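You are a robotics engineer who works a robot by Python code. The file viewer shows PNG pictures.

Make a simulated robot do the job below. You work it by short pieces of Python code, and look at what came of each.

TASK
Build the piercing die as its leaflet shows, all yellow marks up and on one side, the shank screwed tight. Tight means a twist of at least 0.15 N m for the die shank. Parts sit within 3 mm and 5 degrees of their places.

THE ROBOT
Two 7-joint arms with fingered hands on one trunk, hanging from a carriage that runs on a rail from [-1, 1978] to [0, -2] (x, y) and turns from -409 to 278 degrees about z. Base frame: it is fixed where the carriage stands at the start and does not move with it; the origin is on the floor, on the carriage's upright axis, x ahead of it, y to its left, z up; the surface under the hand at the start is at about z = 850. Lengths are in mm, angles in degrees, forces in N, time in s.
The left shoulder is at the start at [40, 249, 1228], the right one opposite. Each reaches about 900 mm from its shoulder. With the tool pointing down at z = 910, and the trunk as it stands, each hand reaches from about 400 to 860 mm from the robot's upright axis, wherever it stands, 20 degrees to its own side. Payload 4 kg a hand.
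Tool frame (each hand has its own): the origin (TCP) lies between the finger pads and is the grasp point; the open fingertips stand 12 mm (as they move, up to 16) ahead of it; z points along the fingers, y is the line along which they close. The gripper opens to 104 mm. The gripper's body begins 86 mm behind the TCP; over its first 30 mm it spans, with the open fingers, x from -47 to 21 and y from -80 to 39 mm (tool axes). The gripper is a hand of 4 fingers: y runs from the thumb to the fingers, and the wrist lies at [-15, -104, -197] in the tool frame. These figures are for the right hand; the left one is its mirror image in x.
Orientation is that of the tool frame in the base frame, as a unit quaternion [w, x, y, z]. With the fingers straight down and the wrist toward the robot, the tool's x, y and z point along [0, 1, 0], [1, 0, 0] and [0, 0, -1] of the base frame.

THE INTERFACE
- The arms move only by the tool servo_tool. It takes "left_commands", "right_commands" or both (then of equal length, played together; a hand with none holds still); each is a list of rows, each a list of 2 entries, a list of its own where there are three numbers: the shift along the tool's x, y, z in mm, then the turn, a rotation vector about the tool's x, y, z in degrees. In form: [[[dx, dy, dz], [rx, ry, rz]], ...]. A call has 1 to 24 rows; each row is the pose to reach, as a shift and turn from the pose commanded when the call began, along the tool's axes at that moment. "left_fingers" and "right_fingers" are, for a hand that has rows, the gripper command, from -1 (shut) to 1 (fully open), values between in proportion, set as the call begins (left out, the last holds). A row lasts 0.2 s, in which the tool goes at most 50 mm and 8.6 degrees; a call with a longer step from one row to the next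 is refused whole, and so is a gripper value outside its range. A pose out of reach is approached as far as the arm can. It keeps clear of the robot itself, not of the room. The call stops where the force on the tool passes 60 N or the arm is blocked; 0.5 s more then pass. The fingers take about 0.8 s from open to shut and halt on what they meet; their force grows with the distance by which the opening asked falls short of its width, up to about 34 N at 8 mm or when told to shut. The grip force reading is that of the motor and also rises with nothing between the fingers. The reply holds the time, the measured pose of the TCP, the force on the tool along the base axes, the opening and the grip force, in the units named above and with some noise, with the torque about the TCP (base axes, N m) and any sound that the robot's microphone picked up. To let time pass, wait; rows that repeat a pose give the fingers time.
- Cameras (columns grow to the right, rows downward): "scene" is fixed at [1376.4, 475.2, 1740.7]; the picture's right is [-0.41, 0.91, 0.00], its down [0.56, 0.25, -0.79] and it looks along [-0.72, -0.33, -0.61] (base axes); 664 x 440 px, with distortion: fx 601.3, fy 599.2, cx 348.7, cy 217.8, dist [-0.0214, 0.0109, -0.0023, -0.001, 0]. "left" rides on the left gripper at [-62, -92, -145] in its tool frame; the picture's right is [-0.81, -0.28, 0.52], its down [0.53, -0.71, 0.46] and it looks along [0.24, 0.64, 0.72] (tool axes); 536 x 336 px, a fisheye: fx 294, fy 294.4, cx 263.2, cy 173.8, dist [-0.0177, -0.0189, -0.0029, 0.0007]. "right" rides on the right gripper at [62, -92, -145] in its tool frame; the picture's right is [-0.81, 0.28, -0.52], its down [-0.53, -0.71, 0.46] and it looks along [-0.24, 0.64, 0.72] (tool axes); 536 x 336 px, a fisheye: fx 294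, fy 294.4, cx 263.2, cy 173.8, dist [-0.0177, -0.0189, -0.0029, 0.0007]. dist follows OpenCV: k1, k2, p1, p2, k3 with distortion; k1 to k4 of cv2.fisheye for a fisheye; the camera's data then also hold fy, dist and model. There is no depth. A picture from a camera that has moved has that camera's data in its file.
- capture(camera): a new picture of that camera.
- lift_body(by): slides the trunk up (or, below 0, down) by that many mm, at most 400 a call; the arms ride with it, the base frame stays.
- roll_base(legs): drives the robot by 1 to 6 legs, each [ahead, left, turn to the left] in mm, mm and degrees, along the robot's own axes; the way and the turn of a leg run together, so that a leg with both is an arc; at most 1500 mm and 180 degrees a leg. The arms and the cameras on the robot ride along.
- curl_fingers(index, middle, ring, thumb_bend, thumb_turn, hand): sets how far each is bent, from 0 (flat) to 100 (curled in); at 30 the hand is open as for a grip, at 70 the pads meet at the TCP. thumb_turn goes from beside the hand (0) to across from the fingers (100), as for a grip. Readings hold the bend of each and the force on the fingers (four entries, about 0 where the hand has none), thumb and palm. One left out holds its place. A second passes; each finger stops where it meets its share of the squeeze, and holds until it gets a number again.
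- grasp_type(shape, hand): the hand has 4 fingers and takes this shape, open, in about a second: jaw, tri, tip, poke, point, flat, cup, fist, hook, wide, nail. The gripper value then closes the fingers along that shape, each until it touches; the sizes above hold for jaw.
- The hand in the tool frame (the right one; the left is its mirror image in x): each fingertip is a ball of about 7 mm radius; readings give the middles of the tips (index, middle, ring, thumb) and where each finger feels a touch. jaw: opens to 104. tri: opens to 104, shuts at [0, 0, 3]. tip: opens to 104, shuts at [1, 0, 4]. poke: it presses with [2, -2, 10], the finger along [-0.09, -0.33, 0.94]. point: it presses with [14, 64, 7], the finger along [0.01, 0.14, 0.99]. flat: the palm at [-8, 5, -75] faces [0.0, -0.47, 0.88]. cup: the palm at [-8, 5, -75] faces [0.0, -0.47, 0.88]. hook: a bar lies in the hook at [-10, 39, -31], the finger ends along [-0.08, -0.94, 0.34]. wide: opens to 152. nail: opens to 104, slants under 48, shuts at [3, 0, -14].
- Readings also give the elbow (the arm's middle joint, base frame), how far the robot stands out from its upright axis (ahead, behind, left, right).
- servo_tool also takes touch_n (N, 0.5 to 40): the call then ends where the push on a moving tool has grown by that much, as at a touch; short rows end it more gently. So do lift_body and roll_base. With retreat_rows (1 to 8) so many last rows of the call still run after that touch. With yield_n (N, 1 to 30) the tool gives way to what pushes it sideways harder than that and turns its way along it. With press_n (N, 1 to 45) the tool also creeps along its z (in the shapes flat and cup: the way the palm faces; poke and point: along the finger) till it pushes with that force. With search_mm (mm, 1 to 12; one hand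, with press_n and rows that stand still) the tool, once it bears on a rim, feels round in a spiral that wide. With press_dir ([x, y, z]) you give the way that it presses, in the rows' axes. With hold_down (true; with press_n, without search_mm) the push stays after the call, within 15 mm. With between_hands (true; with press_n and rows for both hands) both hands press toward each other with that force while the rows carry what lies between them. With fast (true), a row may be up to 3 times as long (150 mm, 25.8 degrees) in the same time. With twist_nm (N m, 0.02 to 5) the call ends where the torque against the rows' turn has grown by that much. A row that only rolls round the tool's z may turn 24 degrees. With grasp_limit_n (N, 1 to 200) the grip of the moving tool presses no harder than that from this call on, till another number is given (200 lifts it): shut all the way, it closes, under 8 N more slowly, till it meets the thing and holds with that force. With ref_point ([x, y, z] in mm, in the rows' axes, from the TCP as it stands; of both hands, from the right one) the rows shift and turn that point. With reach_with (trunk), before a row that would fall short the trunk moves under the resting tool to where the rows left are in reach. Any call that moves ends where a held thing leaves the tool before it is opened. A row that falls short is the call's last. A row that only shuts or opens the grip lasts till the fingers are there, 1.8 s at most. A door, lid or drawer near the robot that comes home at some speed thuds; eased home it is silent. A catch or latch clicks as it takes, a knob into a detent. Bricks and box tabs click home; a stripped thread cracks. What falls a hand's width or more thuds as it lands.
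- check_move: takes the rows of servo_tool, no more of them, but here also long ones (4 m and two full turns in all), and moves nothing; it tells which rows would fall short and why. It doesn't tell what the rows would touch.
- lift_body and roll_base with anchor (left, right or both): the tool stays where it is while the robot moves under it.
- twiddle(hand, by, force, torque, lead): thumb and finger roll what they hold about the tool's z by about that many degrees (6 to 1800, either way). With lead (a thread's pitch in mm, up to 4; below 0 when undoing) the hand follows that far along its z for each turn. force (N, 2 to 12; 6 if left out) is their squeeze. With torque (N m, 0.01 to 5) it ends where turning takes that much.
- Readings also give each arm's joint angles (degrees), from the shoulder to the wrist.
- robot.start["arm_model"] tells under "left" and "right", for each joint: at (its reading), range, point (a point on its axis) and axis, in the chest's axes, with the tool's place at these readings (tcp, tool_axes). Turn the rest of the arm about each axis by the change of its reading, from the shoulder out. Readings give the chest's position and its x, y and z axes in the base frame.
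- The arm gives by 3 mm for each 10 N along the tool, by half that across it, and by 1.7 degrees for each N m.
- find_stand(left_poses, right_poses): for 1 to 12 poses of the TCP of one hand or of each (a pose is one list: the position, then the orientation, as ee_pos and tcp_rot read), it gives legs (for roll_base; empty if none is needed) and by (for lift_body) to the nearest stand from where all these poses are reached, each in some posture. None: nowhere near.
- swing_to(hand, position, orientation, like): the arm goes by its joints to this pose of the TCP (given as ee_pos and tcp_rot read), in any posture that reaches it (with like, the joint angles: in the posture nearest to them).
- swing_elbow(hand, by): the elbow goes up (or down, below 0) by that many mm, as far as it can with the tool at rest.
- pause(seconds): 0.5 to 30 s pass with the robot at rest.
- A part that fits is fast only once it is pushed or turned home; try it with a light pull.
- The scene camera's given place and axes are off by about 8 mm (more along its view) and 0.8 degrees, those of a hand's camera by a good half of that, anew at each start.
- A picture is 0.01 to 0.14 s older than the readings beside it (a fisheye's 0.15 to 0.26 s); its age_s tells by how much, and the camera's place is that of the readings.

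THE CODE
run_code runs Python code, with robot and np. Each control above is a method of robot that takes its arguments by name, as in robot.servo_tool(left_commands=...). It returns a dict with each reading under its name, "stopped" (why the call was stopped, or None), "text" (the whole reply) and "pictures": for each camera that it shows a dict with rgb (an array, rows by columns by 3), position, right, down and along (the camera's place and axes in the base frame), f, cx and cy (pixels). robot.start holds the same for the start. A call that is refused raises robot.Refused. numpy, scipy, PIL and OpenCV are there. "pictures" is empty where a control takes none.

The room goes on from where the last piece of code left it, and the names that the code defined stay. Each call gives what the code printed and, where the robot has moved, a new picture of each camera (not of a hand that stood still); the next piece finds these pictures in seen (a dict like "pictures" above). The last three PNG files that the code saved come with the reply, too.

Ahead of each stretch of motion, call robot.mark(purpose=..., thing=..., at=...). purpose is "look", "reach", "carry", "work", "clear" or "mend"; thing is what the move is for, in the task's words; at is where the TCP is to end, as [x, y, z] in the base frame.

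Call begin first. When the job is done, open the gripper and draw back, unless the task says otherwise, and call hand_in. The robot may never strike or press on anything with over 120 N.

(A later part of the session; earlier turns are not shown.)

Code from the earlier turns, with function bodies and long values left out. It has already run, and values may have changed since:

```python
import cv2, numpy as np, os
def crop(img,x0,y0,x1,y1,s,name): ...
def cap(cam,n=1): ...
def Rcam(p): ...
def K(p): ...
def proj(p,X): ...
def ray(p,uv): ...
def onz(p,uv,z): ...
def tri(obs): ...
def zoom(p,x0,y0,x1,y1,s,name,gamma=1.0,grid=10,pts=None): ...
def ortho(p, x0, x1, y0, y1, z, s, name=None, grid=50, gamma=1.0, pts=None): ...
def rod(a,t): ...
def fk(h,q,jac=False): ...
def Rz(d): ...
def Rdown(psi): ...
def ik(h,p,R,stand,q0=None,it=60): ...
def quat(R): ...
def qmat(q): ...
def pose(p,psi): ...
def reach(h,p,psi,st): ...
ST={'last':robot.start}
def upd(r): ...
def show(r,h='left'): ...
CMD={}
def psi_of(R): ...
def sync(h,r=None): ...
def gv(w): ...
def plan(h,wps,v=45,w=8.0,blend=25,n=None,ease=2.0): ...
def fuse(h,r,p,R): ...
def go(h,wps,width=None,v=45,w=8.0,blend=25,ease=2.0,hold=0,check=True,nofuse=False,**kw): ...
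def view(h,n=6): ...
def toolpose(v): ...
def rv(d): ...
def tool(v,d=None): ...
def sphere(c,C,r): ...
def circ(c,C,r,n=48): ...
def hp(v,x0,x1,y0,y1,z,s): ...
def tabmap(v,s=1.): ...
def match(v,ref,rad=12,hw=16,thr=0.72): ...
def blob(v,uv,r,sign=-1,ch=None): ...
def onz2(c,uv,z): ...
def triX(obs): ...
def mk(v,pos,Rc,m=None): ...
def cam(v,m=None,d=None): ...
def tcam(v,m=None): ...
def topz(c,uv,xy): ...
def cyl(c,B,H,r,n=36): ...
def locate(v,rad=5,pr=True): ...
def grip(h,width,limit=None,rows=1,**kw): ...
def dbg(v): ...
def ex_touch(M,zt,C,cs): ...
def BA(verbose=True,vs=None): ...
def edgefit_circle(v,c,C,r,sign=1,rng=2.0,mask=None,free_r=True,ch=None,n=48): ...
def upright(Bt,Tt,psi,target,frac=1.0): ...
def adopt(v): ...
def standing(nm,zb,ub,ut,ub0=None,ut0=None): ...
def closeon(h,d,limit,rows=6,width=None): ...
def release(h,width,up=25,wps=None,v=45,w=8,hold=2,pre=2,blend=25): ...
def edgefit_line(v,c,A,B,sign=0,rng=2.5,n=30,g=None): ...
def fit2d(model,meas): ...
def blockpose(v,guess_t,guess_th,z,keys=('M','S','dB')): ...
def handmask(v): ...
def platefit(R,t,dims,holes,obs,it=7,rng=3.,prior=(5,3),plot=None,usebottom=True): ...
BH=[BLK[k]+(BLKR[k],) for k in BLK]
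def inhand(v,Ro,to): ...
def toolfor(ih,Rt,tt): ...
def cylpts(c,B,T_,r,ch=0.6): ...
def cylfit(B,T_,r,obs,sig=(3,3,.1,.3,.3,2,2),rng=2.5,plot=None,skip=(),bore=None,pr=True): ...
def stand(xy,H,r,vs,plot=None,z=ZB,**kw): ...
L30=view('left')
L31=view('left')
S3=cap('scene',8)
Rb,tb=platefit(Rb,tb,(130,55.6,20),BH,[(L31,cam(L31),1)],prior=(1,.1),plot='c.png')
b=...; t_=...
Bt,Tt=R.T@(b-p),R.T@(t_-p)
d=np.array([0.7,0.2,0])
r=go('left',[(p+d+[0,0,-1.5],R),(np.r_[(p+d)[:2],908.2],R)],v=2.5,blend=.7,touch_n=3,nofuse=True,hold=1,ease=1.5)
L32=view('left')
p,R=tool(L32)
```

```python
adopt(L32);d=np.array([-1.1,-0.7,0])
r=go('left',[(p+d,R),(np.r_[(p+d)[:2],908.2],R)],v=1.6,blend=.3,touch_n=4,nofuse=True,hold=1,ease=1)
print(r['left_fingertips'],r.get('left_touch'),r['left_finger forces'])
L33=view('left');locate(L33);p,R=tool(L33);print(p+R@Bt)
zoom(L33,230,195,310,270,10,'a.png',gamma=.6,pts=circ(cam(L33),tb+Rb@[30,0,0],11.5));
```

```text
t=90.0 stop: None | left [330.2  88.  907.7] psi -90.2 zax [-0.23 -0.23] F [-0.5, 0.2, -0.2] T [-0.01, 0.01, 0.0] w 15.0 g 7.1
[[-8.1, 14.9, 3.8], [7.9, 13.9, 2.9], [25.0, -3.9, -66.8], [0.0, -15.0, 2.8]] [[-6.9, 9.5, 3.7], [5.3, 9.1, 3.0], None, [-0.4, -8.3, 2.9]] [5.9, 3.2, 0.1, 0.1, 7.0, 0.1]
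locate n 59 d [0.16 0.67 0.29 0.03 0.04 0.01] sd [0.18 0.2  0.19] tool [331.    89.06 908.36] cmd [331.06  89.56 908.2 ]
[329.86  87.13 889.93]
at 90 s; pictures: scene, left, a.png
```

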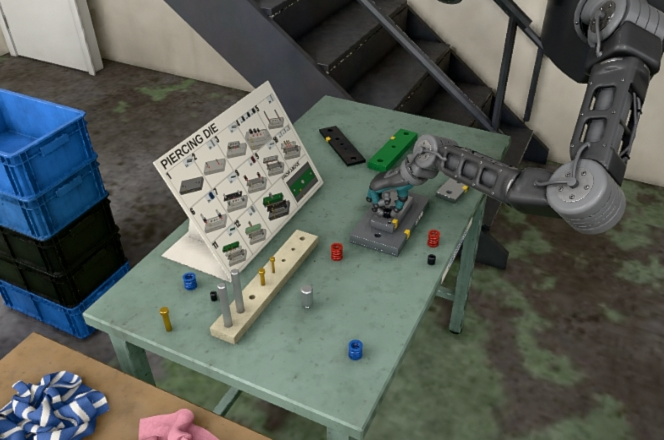

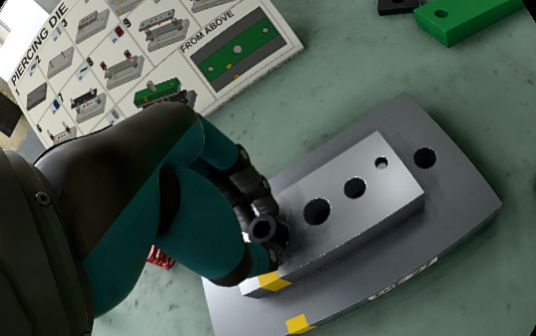

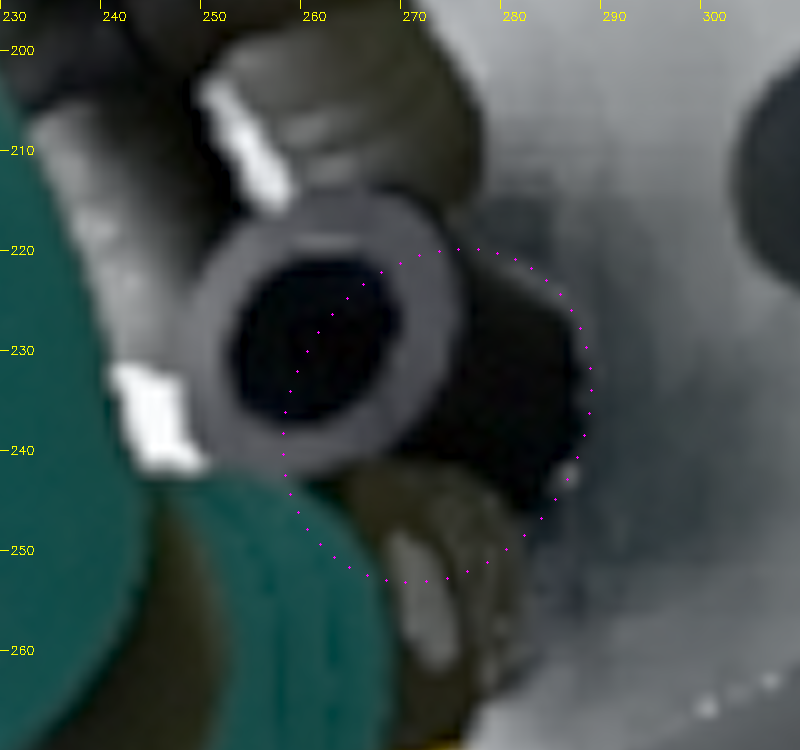

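```python
robot.mark(purpose='clear',thing='large die button',at=[331,89,930])
adopt(L33)
r=release('left',34,up=22,v=16,hold=0)
L34=view('left',4);locate(L34)
zoom(L34,230,170,380,280,7,'a.png',gamma=.6,pts=circ(cam(L34),tb+Rb@[30,0,0],6));
```

```text
t=92.5 stop: None | left [330.6  90.1 928.4] psi -90.2 zax [-0.23 -0.11] F [-0.4, 0.3, -0.4] T [-0.03, -0.02, -0.03] w 34.1 g 0.0
locate n 66 d [-0.03  0.45  1.26 -0.   -0.04 -0.01] sd [0.17 0.15 0.15] tool [330.47  89.9  930.09] cmd [331.    89.06 930.36]
at 93 s; pictures: scene, left, a.png
```

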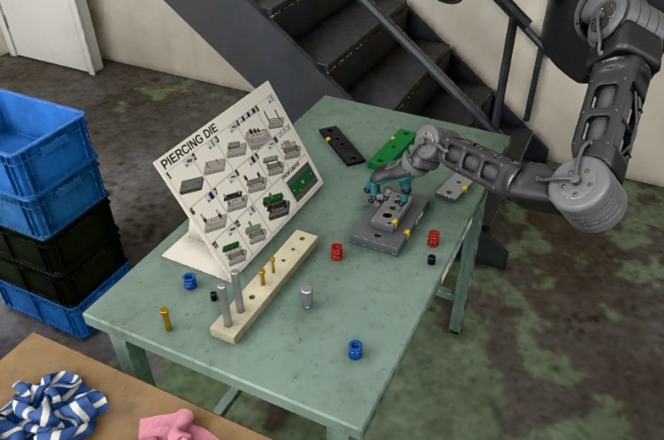

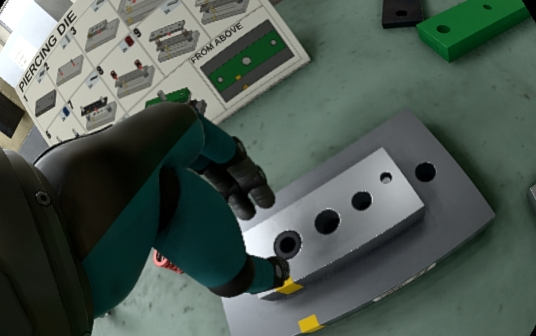

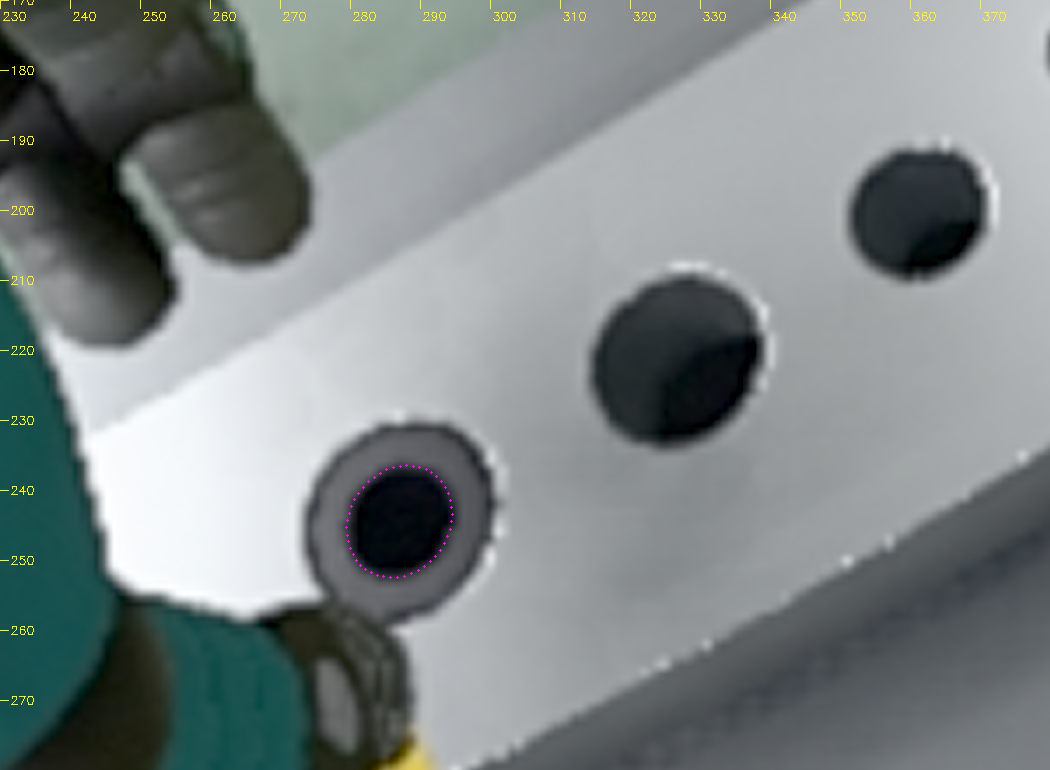

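```python
robot.mark(purpose='reach',thing='medium die button',at=[396.5,224.9,869.5])
adopt(L34)
r=go('left',[((396.5,224.9,925),-90),((396.5,224.9,886),-90)],v=38,width=34,nofuse=True,hold=2,blend=30)
L35=view('left');locate(L35);dbg(L35)
b,t_,rr=stand((396.5,223.4),20,8.7,[L35],'a.png',sig=(3,3,.1,.05,.05,.2,.3),bore=4.6)
print(r['left_joint angles'])
```

```text
t=94.4 stop: None | left [393.4 224.5 884.9] psi -89.9 zax [-0.    0.11] F [-0.2, 0.2, -0.1] T [-0.02, -0.03, 0.04] w 34.1 g 0.2
locate n 26 d [ 0.99 -0.34  1.04  0.02  0.    0.01] sd [0.21 0.17 0.16] tool [395.22 223.7  886.32] cmd [396.5 224.9 886. ]
left ee [393.4, 224.5, 884.9] cam [395.28 223.81 885.62] fk [395.91 223.53 885.63] BA [395.22 223.7  886.32]
cyl n [62] B [396.24 223.35 850.52] T [396.24 223.36 870.53] r 8.99 len 20.01 sd [0.1  0.12 0.1  0.05 0.05 0.18 0.07]
[8.7, 77.8, -61.2, 123.9, 7.9, -30.6, 57.8]
at 94 s; pictures: scene, left, a.png
```

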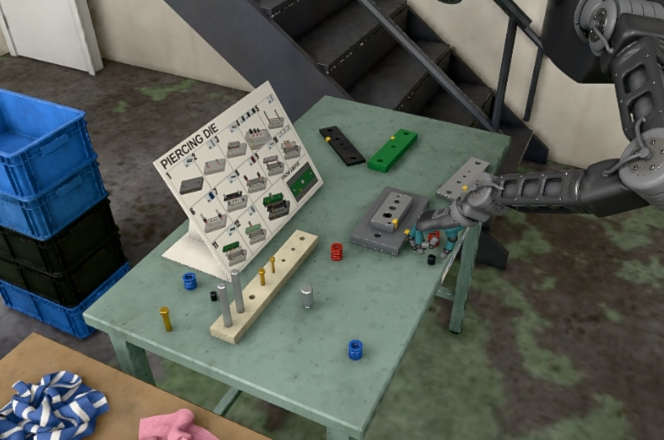

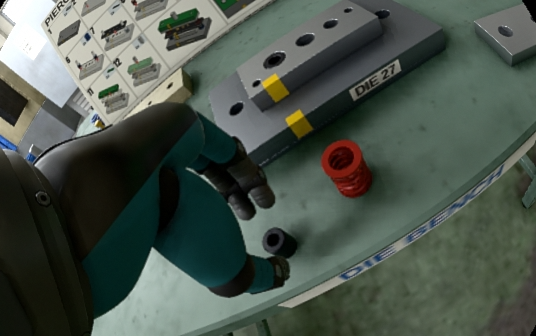

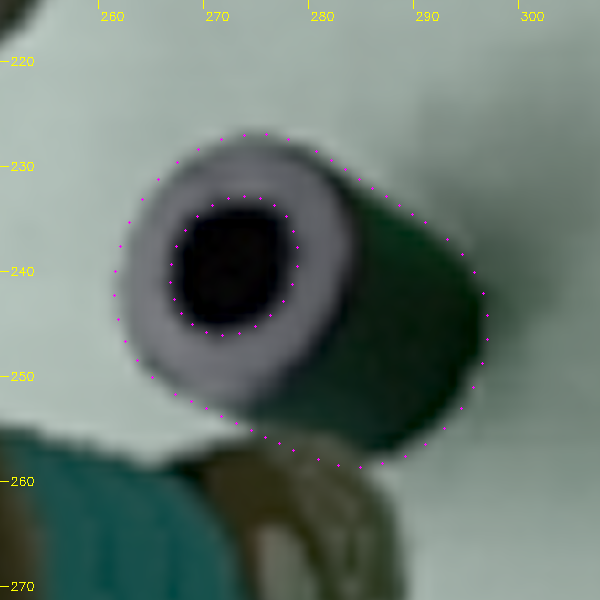

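```python
def goT(h,wps,tail=7,width=None,v=40,w=8.0,blend=25,ease=2.0,hold=1,pre=0,**kw):
    """like go, but the last `tail` mm (straight down) are taken slowly"""
    pe=np.array(wps[-1][0],float);o=wps[-1][1]
    rows,p,R=plan(h,wps[:-1]+[(pe+[0,0,tail],o)],v,w,blend,ease=ease)
    R0=CMD[h]['R'];last=rows[-1]
    for f in (0.5,0.82,1.0): rows.append([[float(x) for x in np.array(last[0])+R0.T@[0,0,-tail*f]],last[1]])
    rows=[[[0,0,0],[0,0,0]]]*pre+rows+[rows[-1]]*hold
    assert len(rows)<=24,len(rows)
    a={h+'_commands':rows};t=robot.check_move(**a)['text']
    if 'every row is in reach' not in t: print('CHECK',t);return None
    if width is not None: a[h+'_fingers']=gv(width)
    r=upd(robot.servo_tool(**a,**kw))
    if r['stopped']: sync(h,r)
    else: CMD[h]['p']=pe;CMD[h]['R']=R
    show(r,h);return r
def fing(r,h='left'): print('  tips',r[h+'_fingertips'],'touch',r.get(h+'_touch'),'ff',r[h+'_finger forces'])
CMD['left']['p']=np.array([396.2,224.3,886.2]);CMD['left']['R']=tool(L35)[1]
r=go('left',[((396.25,224.8,869.5),-90)],v=8,nofuse=True,width=28)
r=grip('left',None,limit=8);print(r.get('left_touch'))
ff=r['left_finger forces']
L36=view('left');locate(L36);p,R=tool(L36)
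b,t_,rr=stand(b[:2],20,8.7,[L36],'a.png',sig=(3,3,.1,.3,.3,.05,.2),bore=4.4)
Bt,Tt=R.T@(b-p),R.T@(t_-p);print(Bt,Tt)
HM=tb+Rb@[-2.95,0,0];HS=tb+Rb@[-31,0,0]
if ff[4]>1.5 and ff[0]+ff[1]>1.5:
    robot.mark(purpose='carry',thing='medium die button',at=[297,89.5,908])
    adopt(L36)
    r=goT('left',[(p+[0,0,64],-90),(np.r_[HM[:2]+[.5,1.2],935],-90),(np.r_[HM[:2]+[.5,1.2],895.4+Bt[2]+3.5],-90)],v=30,blend=16,ease=2.2)
    fing(r)
    L37=view('left');locate(L37);dbg(L37);S3=cap('scene',8);p,R=tool(L37)
    b,t_,rr=cylfit(p+R@Bt,p+R@Tt,8.6,[(L37,cam(L37))],sig=(2,2,.1,.2,.2,.05,.15),bore=4.4,plot='b.png',skip=(0,))
    Rb2,tb2=platefit(Rb,tb,(130,55.6,20),BH,[(L37,cam(L37),1)],prior=(1,.1));print('hole',tb2+Rb2@[-2.95,0,0],HM)
```

```text
t=95.6 stop: None | left [397.6 226.2 869.7] psi -89.9 zax [-0.    0.11] F [0.8, 0.3, -0.1] T [0.01, -0.02, -0.01] w 27.0 g 0.0
t=97.1 stop: None | left [397.3 226.3 869.7] psi -89.9 zax [-0.    0.11] F [-0.1, -0.4, 0.4] T [-0.05, 0.03, -0.01] w 10.4 g 5.5
  tips [[-8.7, 13.0, 4.2], [9.0, 11.8, 4.1], [25.7, -6.4, -60.3], [-0.5, -12.4, 2.4]] ff [3.1, 2.5, 0.0, 0.0, 5.3, 0.0]
[[-6.6, 9.2, 4.6], [6.1, 7.6, 4.5], None, [-1.6, -7.0, 2.7]]
locate n 15 d [ 0.2  -0.22  1.06 -0.    0.    0.02] sd [0.25 0.23 0.21] tool [396.89 224.79 870.92] cmd [396.25 224.8  869.5 ]
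cyl n [36] B [396.62 221.75 850.51] T [397.14 221.76 870.5 ] r 8.48 len 20.00 sd [0.39 0.35 0.1  0.51 0.29 0.05 0.17]
[-0.25  3.06 20.41] [0.24 3.02 0.42]
t=100.4 stop: None | left [298.6  91.8 917.6] psi -89.9 zax [-0.    0.11] F [0.2, -0.3, -0.6] T [-0.02, -0.01, 0.02] w 11.3 g 6.4
  tips [[-8.7, 13.0, 4.2], [8.2, 12.1, 2.9], [24.6, -5.5, -64.5], [-0.5, -12.4, 2.4]] touch [[-7.1, 9.6, 4.4], [5.5, 8.4, 3.2], None, [-1.8, -7.0, 2.0]] ff [3.5, 3.0, 0.1, 0.0, 5.9, 0.0]
locate n 57 d [-1.4   0.23 -0.33  0.    0.03  0.  ] sd [0.2  0.2  0.22] tool [296.56  91.63 917.83] cmd [297.33  89.77 919.31]
left ee [298.6, 91.8, 917.6] cam [297.58  91.31 918.62] fk [296.99  91.6  916.58] BA [296.56  91.63 917.83]
cyl n [36] B [296.02  88.63 897.42] T [296.65  88.66 917.41] r 8.63 len 20.00 sd [0.19 0.25 0.1  0.21 0.19 0.05 0.11]
fit n [193] medres 0.23 t [300.11  88.53 895.39] rot [-0.25  0.14 -0.44] sd [0.05 0.1  0.18 0.14 0.2  0.11]
hole [297.16  88.55 895.39] [296.83  88.57 895.23]
at 100 s; pictures: scene, left, a.png, b.png
```

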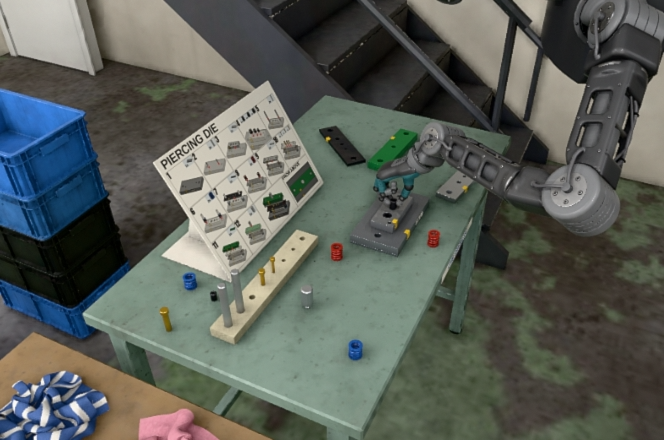

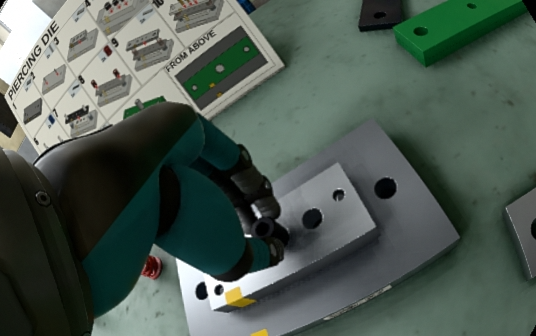

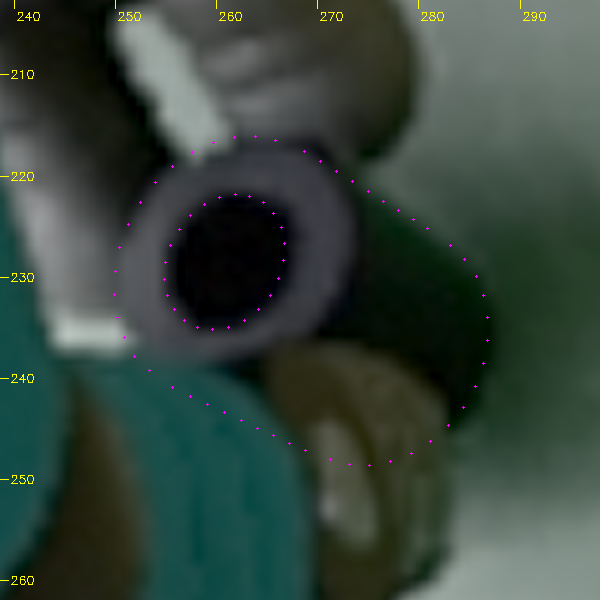

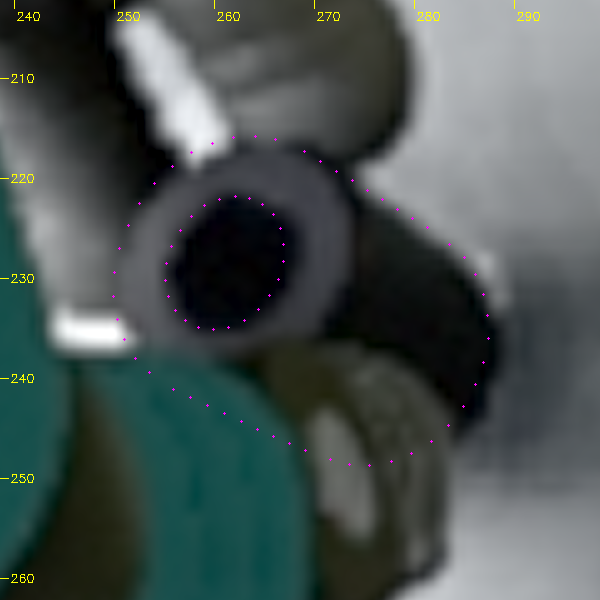

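```python
adopt(L37);d=np.array([0.6,-0.3,0])
r=go('left',[(p+d+[0,0,-.7],R),(np.r_[(p+d)[:2],908.3],R)],v=2.2,blend=.4,touch_n=3.5,nofuse=True,hold=1,ease=1.3)
fing(r)
L38=view('left');locate(L38);p,R=tool(L38);print(p+R@Bt)
zoom(L38,230,195,310,270,10,'a.png',gamma=.6,pts=circ(cam(L38),HM,9.5));
```

```text
t=102.1 stop: None | left [296.5  90.9 909.2] psi -89.9 zax [-0.    0.11] F [0.0, -0.8, 0.5] T [-0.02, -0.03, -0.03] w 11.4 g 6.9
  tips [[-8.7, 13.0, 4.2], [8.2, 12.1, 2.9], [24.6, -5.5, -64.5], [-0.5, -12.4, 2.4]] touch [[-6.6, 9.2, 4.7], [5.5, 8.3, 3.8], None, [-2.0, -6.5, 3.0]] ff [3.7, 2.9, 0.0, 0.0, 6.1, 0.0]
locate n 58 d [ 1.    0.78 -1.1  -0.04  0.02 -0.03] sd [0.2  0.23 0.25] tool [297.37  90.36 907.9 ] cmd [297.16  91.33 908.3 ]
[297.11  87.3  887.49]
at 102 s; pictures: scene, left, a.png
```

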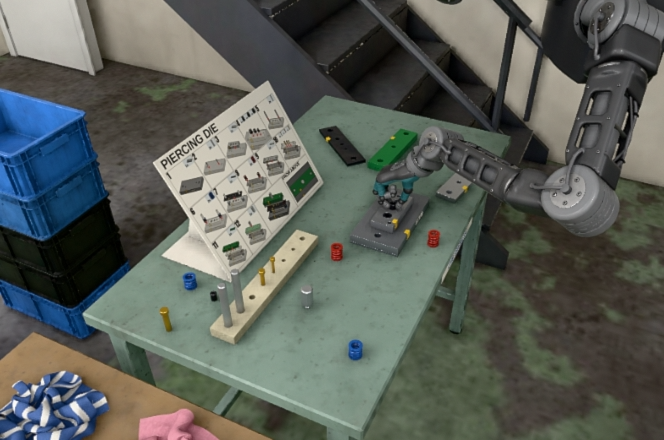

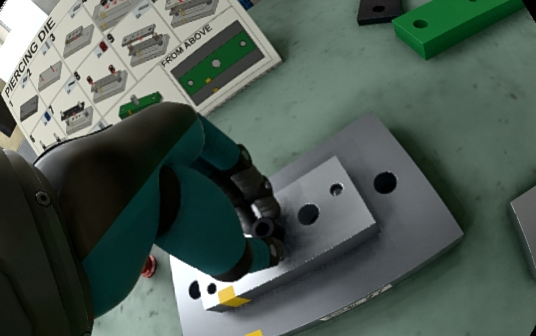

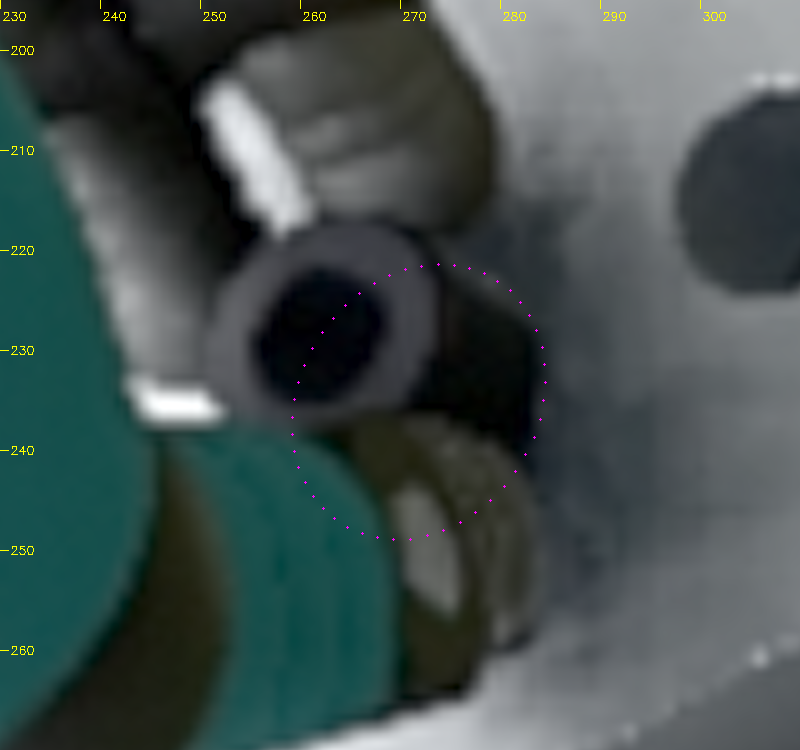

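```python
q0=r['left_joint angles']
T2={'btnS':((699.5,-149,869),-38),'holeS':((269,90,910),-90),'holeS-120':((269,90,910),-120),'pil1':((719,-70,965),-60),'pil2':((761,-71,965),-60),'pil2hi':((761,-71,1000),-60),'pA':((386,88,1010),-90),'pB':((216,88,1010),-90),'pB-120':((216,88,1010),-120),'blue1':((707,178,872),-60),'blue2':((686,-219,872),-65),'punchL':((808,-181,908),-45),'punchHole':((330,88,1020),-90),'shank':((634,36,895),-70),'red1':((470,27,880),-90),'red2':((338,208,880),-110)}
for st in [(300,-70,1380),(260,-70,1380),(260,-75,1420),(220,-70,1400),(220,-60,1400),(180,-70,1400),(180,-70,1450)]:
    out=[]
    for k,(p_,psi) in T2.items():
        q,e,m,P=ik('left',p_,Rdown(psi),st,q0,it=80)
        out.append('%s:%s'%(k,('%d/%d'%(m,q[3]) if e<2 else 'X')))
    print(st,' '.join(out))
```

```text
(300, -70, 1380) btnS:43/45 holeS:8/135 holeS-120:12/131 pil1:70/72 pil2:59/61 pil2hi:63/65 pA:1/142 pB:X pB-120:X blue1:37/88 blue2:X punchL:X punchHole:X shank:50/93 red1:34/109 red2:12/131
(260, -70, 1380) btnS:55/57 holeS:5/138 holeS-120:8/135 pil1:64/79 pil2:66/68 pil2hi:70/72 pA:X pB:X pB-120:X blue1:X blue2:30/32 punchL:X punchHole:X shank:47/96 red1:30/113 red2:12/131
(260, -75, 1420) btnS:52/54 holeS:11/132 holeS-120:14/129 pil1:65/78 pil2:65/67 pil2hi:69/72 pA:1/142 pB:X pB-120:X blue1:X blue2:25/27 punchL:X punchHole:X shank:50/93 red1:35/108 red2:19/124
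(220, -70, 1400) btnS:60/62 holeS:6/137 holeS-120:9/134 pil1:61/82 pil2:70/72 pil2hi:67/76 pA:X pB:X pB-120:X blue1:X blue2:40/42 punchL:X punchHole:X shank:47/96 red1:30/113 red2:16/127
(220, -60, 1400) btnS:46/48 holeS:9/134 holeS-120:13/130 pil1:70/73 pil2:60/62 pil2hi:64/66 pA:2/141 pB:X pB-120:X blue1:57/83 blue2:X punchL:X punchHole:X shank:52/91 red1:35/108 red2:16/127
(180, -70, 1400) btnS:68/70 holeS:5/138 holeS-120:7/136 pil1:56/87 pil2:66/77 pil2hi:62/81 pA:X pB:X pB-120:X blue1:X blue2:52/54 punchL:33/35 punchHole:X shank:44/99 red1:28/115 red2:17/126
(180, -70, 1450) btnS:57/59 holeS:14/129 holeS-120:17/126 pil1:63/80 pil2:67/69 pil2hi:68/74 pA:3/140 pB:X pB-120:X blue1:X blue2:37/39 punchL:X punchHole:X shank:48/90 red1:37/106 red2:26/117
at 102 s; pictures: none, as the robot has not moved
```

```python
for st in [(300,-72,1470),(280,-72,1500),(280,-72,1350)]:
    out=[]
    for k,(p_,psi) in T2.items():
        best=None
        for qs in (q0,[0,50,-30,115,25,-50,15],[-30,40,-20,120,10,-40,10],[30,40,-30,70,40,-50,0]):
            q,e,m,P=ik('left',p_,Rdown(psi),st,qs,it=50)
            if e<2 and (best is None or m>best[0]): best=(m,q[3])
        out.append('%s:%s'%(k,('%d/%d'%best if best else 'X')))
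    print(st,' '.join(out))
robot.mark(purpose='clear',thing='medium die button',at=[297,90,935])
adopt(L38)
r=release('left',30,up=27,v=18,hold=0)
L39=view('left',4);locate(L39)
zoom(L39,230,170,380,280,7,'a.png',gamma=.6,pts=circ(cam(L39),HM,4.4));
```

```text
(300, -72, 1470) btnS:X holeS:24/119 holeS-120:27/116 pil1:58/60 pil2:44/46 pil2hi:52/54 pA:13/130 pB:6/137 pB-120:8/135 blue1:51/71 blue2:X punchL:X punchHole:7/136 shank:65/78 red1:49/94 red2:29/114
(280, -72, 1500) btnS:X holeS:28/115 holeS-120:31/112 pil1:56/58 pil2:41/43 pil2hi:50/52 pA:16/127 pB:9/134 pB-120:11/132 blue1:62/65 blue2:X punchL:X punchHole:10/133 shank:69/74 red1:53/90 red2:35/108
(280, -72, 1350) btnS:59/61 holeS:1/142 holeS-120:5/138 pil1:62/81 pil2:68/70 pil2hi:69/74 pA:X pB:X pB-120:X blue1:32/93 blue2:35/37 punchL:X punchHole:X shank:43/100 red1:27/116 red2:7/136
t=104.6 stop: None | left [297.2  90.7 934.3] psi -90.0 zax [0.   0.11] F [-0.1, 1.4, 0.2] T [-0.03, 0.03, 0.01] w 29.1 g 0.0
locate n 64 d [-0.11 -0.24 -0.15 -0.02  0.03  0.02] sd [0.2  0.16 0.17] tool [297.02  90.72 934.42] cmd [297.37  90.36 934.9 ]
at 105 s; pictures: scene, left, a.png
```

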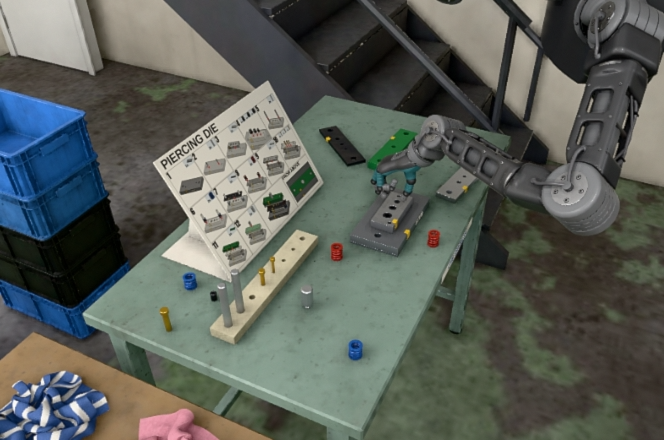

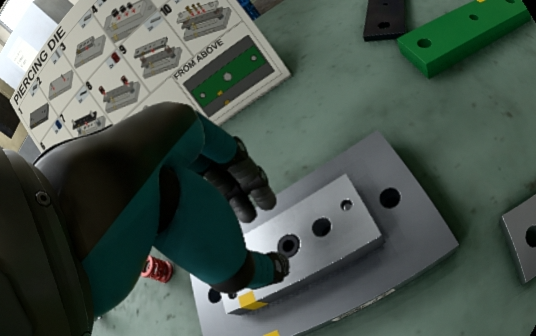

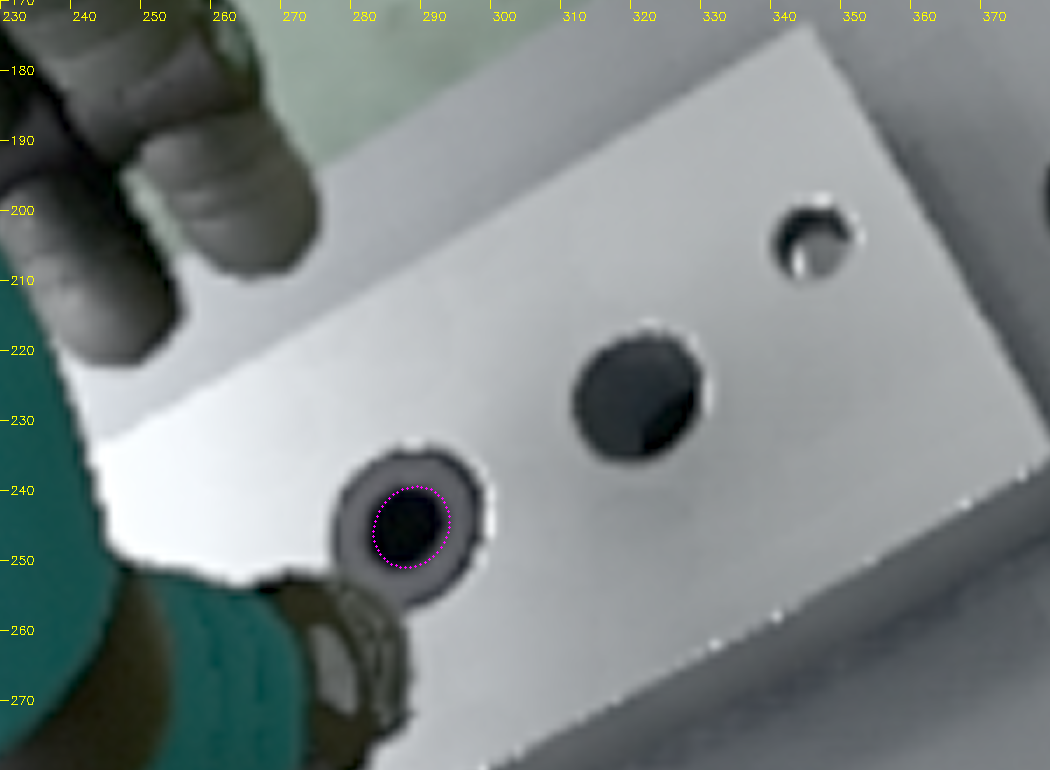

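```python
def handspheres(w,h='left',shape='tri'):
    y=w/2+7;S=[]
    def cap_(a,b,r0,r1,n=5):
        for f in np.linspace(0,1,n): S.append(np.r_[np.array(a,float)*(1-f)+np.array(b,float)*f,r0*(1-f)+r1*f])
    for x in ((-9,9) if shape!='jaw' else (-6,11,28)):
        cap_((x,y,4),(x,y*.8+17,-22),8,9);cap_((x,y*.8+17,-22),(x,y*.5+33,-48),9,10);cap_((x,y*.5+33,-48),(x,28,-95),10,12)
    if shape!='jaw': cap_((26,-6,-56),(26,5,-33),9,9);cap_((26,5,-33),(27,34,-42),9,10);cap_((27,34,-42),(30,25,-90),10,12)
    cap_((0,-y,3),(0,-y*.9-14,-22),9,11);cap_((0,-y*.9-14,-22),(0,-y*.5-38,-55),11,16);cap_((0,-y*.5-38,-55),(2,-55,-100),16,25)
    for x in (-4,12,27): cap_((x,19,-100),(x,-60,-116),20,20,6)
    cap_((12,-60,-140),(15,-104,-197),42,60,4);cap_((-62,-90,-147),(-20,-90,-165),20,15,3)
    S=np.array(S)
    if h=='right': S[:,0]*=-1
    return S
OBST={'pil1':(719.3,-69.8,980,8),'pil2':(761.5,-71,980,8),'punchL':(808,-181,909,9),'punchM':(635.7,-67.5,914,8),'punchS':(593.7,-67.4,913,6),'shank':(634.5,36.4,903,12),
 'blue2':(686,-219,879,15),'blue1':(708,178,879,15),'red1':(471,27,886,14),'red2':(338,208,886,14)}
LB=np.array([640,-131,853.]);LT=np.array([637,-277,1116.])
def clearance(p,R,w,h='left',shape='tri',skip=()):
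    S=handspheres(w,h,shape);P=S[:,:3]@R.T+p;r=S[:,3];out={}
    for k,(x,y,zt,rr) in OBST.items():
        if k in skip: continue
        dh=np.maximum(np.hypot(P[:,0]-x,P[:,1]-y)-rr,0);dz=np.maximum(P[:,2]-zt,0);out[k]=float((np.hypot(dh,dz)-r).min())
    u=(LT-LB);Ln=np.linalg.norm(u);u/=Ln
    s=np.clip((P-LB)@u,0,Ln);Q=LB+s[:,None]*u;Q[:,0]=np.clip(P[:,0],215,641);out['leaflet']=float((np.linalg.norm(P-Q,axis=1)-r-3).min())
    return out
def pathclear(h,wps,w,shape='tri',skip=(),start=None,blend=25):
    old=CMD[h]
    if start is not None: CMD[h]=dict(p=np.array(start[0],float),R=Rdown(start[1]) if np.isscalar(start[1]) else start[1],n=1)
    rows,_,_=plan(h,wps,v=8,w=8/45*8,blend=blend,ease=.5);p0,R0=CMD[h]['p'],CMD[h]['R'];CMD[h]=old;best={}
    for s,a in rows:
        for k,d in clearance(p0+R0@s,R0@rv(a),w,h,shape,skip).items(): best[k]=min(best.get(k,1e9),d)
    return {k:round(d) for k,d in best.items() if d<50}
for psi in (-20,-30,-38,-45): print(psi,{k:round(d) for k,d in clearance(np.array([699.,-148.5,869]),Rdown(psi),30).items() if d<60})
W=[((560,-60,965),-55),((690,-140,965),-32),((698,-148.2,886),-32)]
print(pathclear('left',W,30,start=((297,-43,934),-90)))
print(ik('left',(699,-148,869),Rdown(-32),(280,-65.2,1379),q0,it=80)[:3])
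```

```text
-20 {'pil1': 26, 'pil2': 40, 'punchL': 51, 'punchM': 43, 'blue2': 40, 'leaflet': 14}
-30 {'pil1': 24, 'pil2': 43, 'punchL': 50, 'punchM': 37, 'blue2': 35, 'leaflet': 19}
-38 {'pil1': 20, 'pil2': 45, 'punchL': 51, 'punchM': 33, 'blue2': 31, 'leaflet': 24}
-45 {'pil1': 15, 'pil2': 44, 'punchL': 52, 'punchM': 31, 'blue2': 28, 'leaflet': 27}
{'pil1': 26, 'pil2': 45, 'punchM': 41, 'punchS': 40, 'blue2': 35, 'leaflet': 25}
(array([ 44.65,  32.44, -48.16,  44.  ,  24.63, -45.2 ,  52.61]), np.float64(2.0799234250903447e-13), np.float64(42.00384927224907))
at 105 s; pictures: none, as the robot has not moved
```

```python
def slide(dy,turn=0,**kw):
    hd=np.radians(ST['last']['robot x, y, heading'][2])
    legs=[[float(dy*np.sin(hd)),float(dy*np.cos(hd)),0]] if dy else []
    if turn: legs.append([0,0,turn])
    r=upd(robot.roll_base(legs=legs,**kw));sync('left');sync('right')
    print('t',r['time'],r['stopped'],r['robot x, y, heading'],r['chest position'],r['left_ee_pos'],r['right_ee_pos']);return r
robot.mark(purpose='reach',thing='small die button',at=[698,-148.2,869.5])
r=slide(-133)
L40=view('left',4);locate(L40);dbg(L40);adopt(L40)
gp=np.array([699.45,-149.15,0])-Rdown(-35)@[0,2,0]
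r=goT('left',[((560,-60,965),-55),((690,-140,965),-35),(np.r_[gp[:2],886],-35)],width=28,v=42)
if r:
    print(r['left_joint angles'],r['left_elbow'])
    L41=view('left');locate(L41);dbg(L41)
    b,t_,rr=stand((699.45,-149.15),20,6.8,[L41],'a.png',sig=(3,3,.1,.05,.05,.2,.3),bore=3.3)
```

```text
t 106.4 None [1.0, 279.7, -65.2] [-0.3, 280.2, 1377.2] [297.0, -42.6, 934.1] [-52.5, -363.6, 1292.8]
locate n 29 d [ 0.21  0.21 -0.11 -0.01  0.04  0.02] sd [0.18 0.22 0.34] tool [296.9  -42.49 934.93] cmd [297.  -42.6 934.1]
left ee [297.0, -42.6, 934.1] cam [296.58 -42.59 935.92] fk [295.65 -43.37 935.65] BA [296.9  -42.49 934.93]
t=110.0 stop: None | left [ 697.8 -148.2  885.9] psi -35.0 zax [-0.15  0.05] F [-0.2, 0.5, 0.1] T [-0.01, -0.01, 0.0] w 27.1 g 0.0
[44.7, 35.2, -49.0, 49.0, 27.7, -46.7, 49.8] [485.3, 228.8, 1196.3]
locate n 6 d [ 0.55  0.46  0.54 -0.01 -0.01  0.01] sd [0.6  0.48 0.6 ] tool [ 698.3  -148.43  886.66] cmd [ 697.81 -148.    886.  ]
left ee [697.8, -148.2, 885.9] cam [ 697.51 -149.48  886.2 ] fk [ 697.25 -147.99  886.17] BA [ 698.3  -148.43  886.66]
cyl n [60] B [ 699.95 -148.91  850.5 ] T [ 699.95 -148.9   870.42] r 6.86 len 19.92 sd [0.14 0.08 0.1  0.05 0.05 0.19 0.07]
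at 110 s; pictures: scene, right, left, a.png
```

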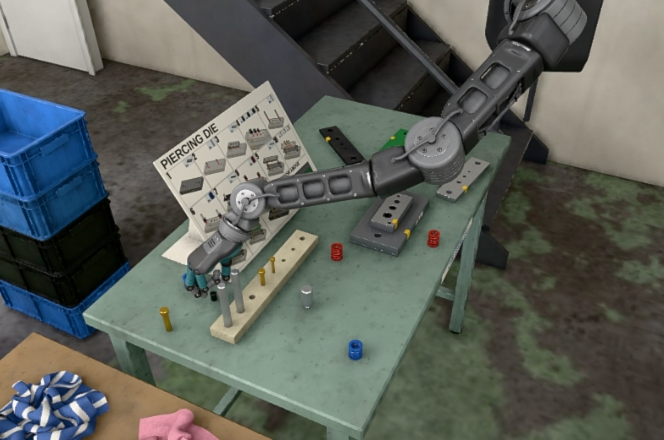

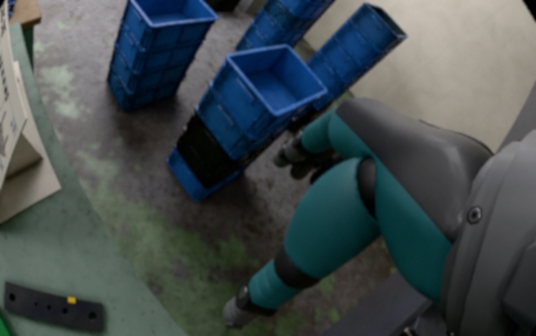

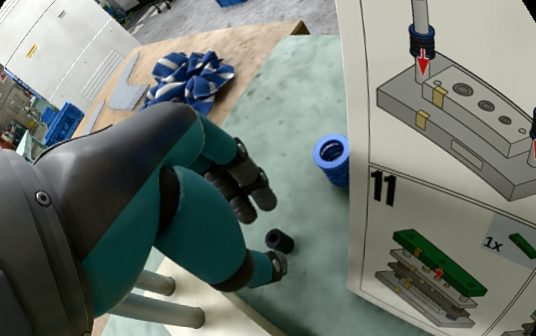

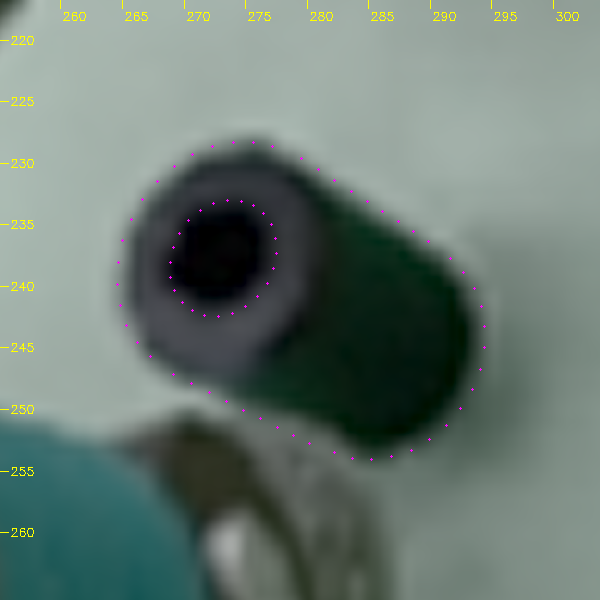

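```python
adopt(L41);Rg=Rdown(-35)
gp=b-Rg@[0,2.2,0];gp[2]=868.8
r=go('left',[(gp,Rg)],v=8,nofuse=True,width=23)
r=grip('left',None,limit=7);print(r.get('left_touch'))
L42=view('left');locate(L42);dbg(L42);p,R=tool(L42)
b,t_,rr=stand(b[:2],20,6.7,[L42],'a.png',sig=(3,3,.1,.3,.3,.05,.2),bore=3.2)
Bt,Tt=R.T@(b-p),R.T@(t_-p);print(Bt,Tt)
```

```text
t=111.4 stop: None | left [ 698.2 -148.6  867.5] psi -35.0 zax [0. 0.] F [0.0, -0.4, 0.4] T [0.0, -0.01, 0.02] w 21.4 g 0.0
t=112.5 stop: None | left [ 698.2 -148.3  867.3] psi -35.0 zax [0.1  0.05] F [0.6, 0.6, -0.4] T [0.02, 0.0, 0.03] w 4.6 g 4.5
  tips [[-9.1, 7.6, 3.9], [9.4, 12.2, 4.2], [25.5, -7.9, -55.4], [-0.1, -11.2, 2.5]] ff [1.8, 2.1, 0.1, 0.0, 3.5, 0.1]
[[-5.2, 5.3, 3.8], [5.4, 6.2, 4.0], None, [-0.1, -5.7, 2.5]]
locate n 4 d [-0.16 -0.63  1.04 -0.02 -0.01 -0.01] sd [0.7  0.51 0.59] tool [ 697.79 -149.19  868.64] cmd [ 698.15 -147.64  868.8 ]
left ee [698.2, -148.3, 867.3] cam [ 697.95 -148.77  868.09] fk [ 696.95 -147.84  868.36] BA [ 697.79 -149.19  868.64]
cyl n [12] B [ 699.26 -149.52  850.5 ] T [ 699.24 -149.63  870.5 ] r 6.70 len 20.00 sd [0.46 0.28 0.1  0.3  0.27 0.05 0.2 ]
[ 0.58  1.38 18.14] [ 0.47  1.44 -1.86]
at 113 s; pictures: scene, left, a.png
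```

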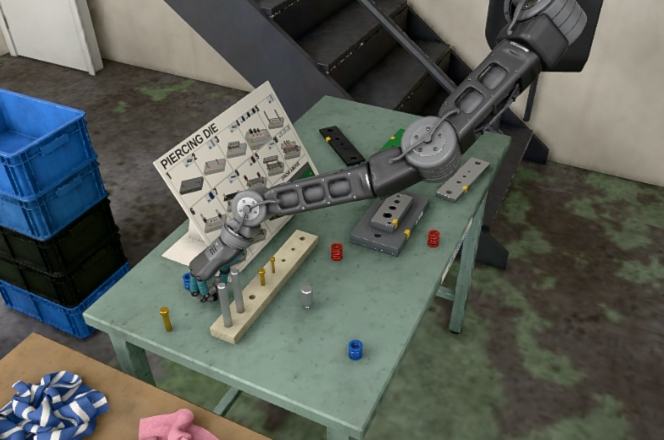

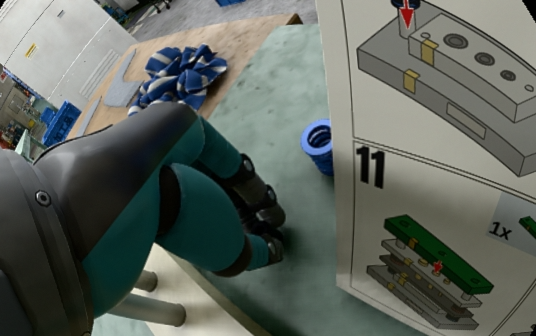

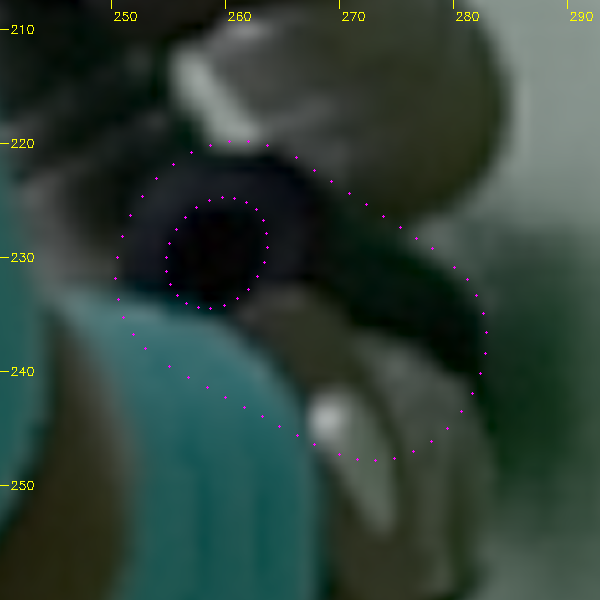

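```python
robot.mark(purpose='carry',thing='small die button',at=[269.3,90,908])
r=upd(robot.lift_body(by=100));sync('left');sync('right');show(r);fing(r);print(r['chest position'])
L43=view('left',4);locate(L43);adopt(L43)
if not r['stopped'] and r['left_finger forces'][4]>1.5:
    HS=np.array([269.0,88.7,895.4])
    tp=HS-Rdown(-95)@Bt+[0,0,3.5]
    r=goT('left',[((600,-75,965),-48),(np.r_[tp[:2]+[15,-8],950],-95),(tp,-95)],v=40,blend=25)
    if r:
        fing(r);print(r['left_joint angles'])
        L44=view('left');locate(L44);dbg(L44);S3=cap('scene',8);p,R=tool(L44)
        b,t_,rr=cylfit(p+R@Bt,p+R@Tt,6.7,[(L44,cam(L44))],sig=(2,2,.1,.3,.3,.05,.15),bore=3.2,plot='b.png',skip=(0,))
        Rb2,tb2=platefit(Rb,tb,(130,55.6,20),BH,[(L44,cam(L44),1)],prior=(1,.1));print('hole',tb2+Rb2@[-31,0,0],HS)
        zoom(L44,230,195,310,270,10,'a.png',gamma=.5,pts=circ(cam(L44),tb2+Rb2@[-31,0,0],7.5))
```

```text
t=114.3 stop: None | left [ 696.7 -148.8  966.7] psi -35.0 zax [-0.05  0.1 ] F [1.2, 0.8, -0.3] T [0.01, 0.03, 0.02] w 3.5 g 5.0
  tips [[-8.8, 8.6, 4.5], [9.4, 12.2, 4.2], [25.4, -5.8, -64.1], [0.4, -10.1, 2.3]] touch [[-5.3, 4.9, 3.5], [5.3, 6.9, 4.2], None, [-0.3, -4.2, 3.3]] ff [2.4, 2.8, 0.0, 0.0, 4.9, 0.0]
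[0.4, 279.2, 1475.3]
locate n 26 d [-0.88 -0.22  0.21 -0.01 -0.01  0.01] sd [0.34 0.27 0.48] tool [ 696.87 -148.88  967.96] cmd [ 696.7 -148.8  966.7]
t=118.2 stop: None | left [270.3  93.4 914.7] psi -95.0 zax [0.13 0.45] F [0.5, 0.6, -0.5] T [0.02, 0.0, -0.01] w 3.3 g 5.0
  tips [[-8.1, 7.9, 4.0], [9.4, 12.2, 4.2], [24.7, -4.2, -65.7], [0.4, -10.1, 2.3]] touch [[-4.7, 5.4, 4.2], [5.3, 7.1, 4.4], None, [0.2, -3.8, 2.3]] ff [3.4, 4.2, 0.0, 0.0, 5.2, 0.0]
[1.6, 57.4, -64.5, 118.9, -7.2, -40.1, 55.0]
locate n 56 d [ 0.05 -0.9   2.02 -0.06  0.02  0.01] sd [0.18 0.21 0.27] tool [270.16  92.11 917.12] cmd [268.54  90.13 917.04]
left ee [270.3, 93.4, 914.7] cam [270.05  92.75 915.47] fk [269.37  92.18 916.74] BA [270.16  92.11 917.12]
cyl n [30] B [270.24  89.67 898.98] T [271.57  89.59 918.93] r 6.69 len 20.00 sd [0.49 0.32 0.1  0.55 0.3  0.05 0.12]
fit n [192] medres 0.13 t [300.16  88.27 894.9 ] rot [-0.32  0.02 -0.42] sd [0.07 0.08 0.16 0.18 0.1  0.07]
hole [269.16  88.5  894.91] [269.   88.7 895.4]
at 118 s; pictures: scene, right, left, b.png, a.png
```

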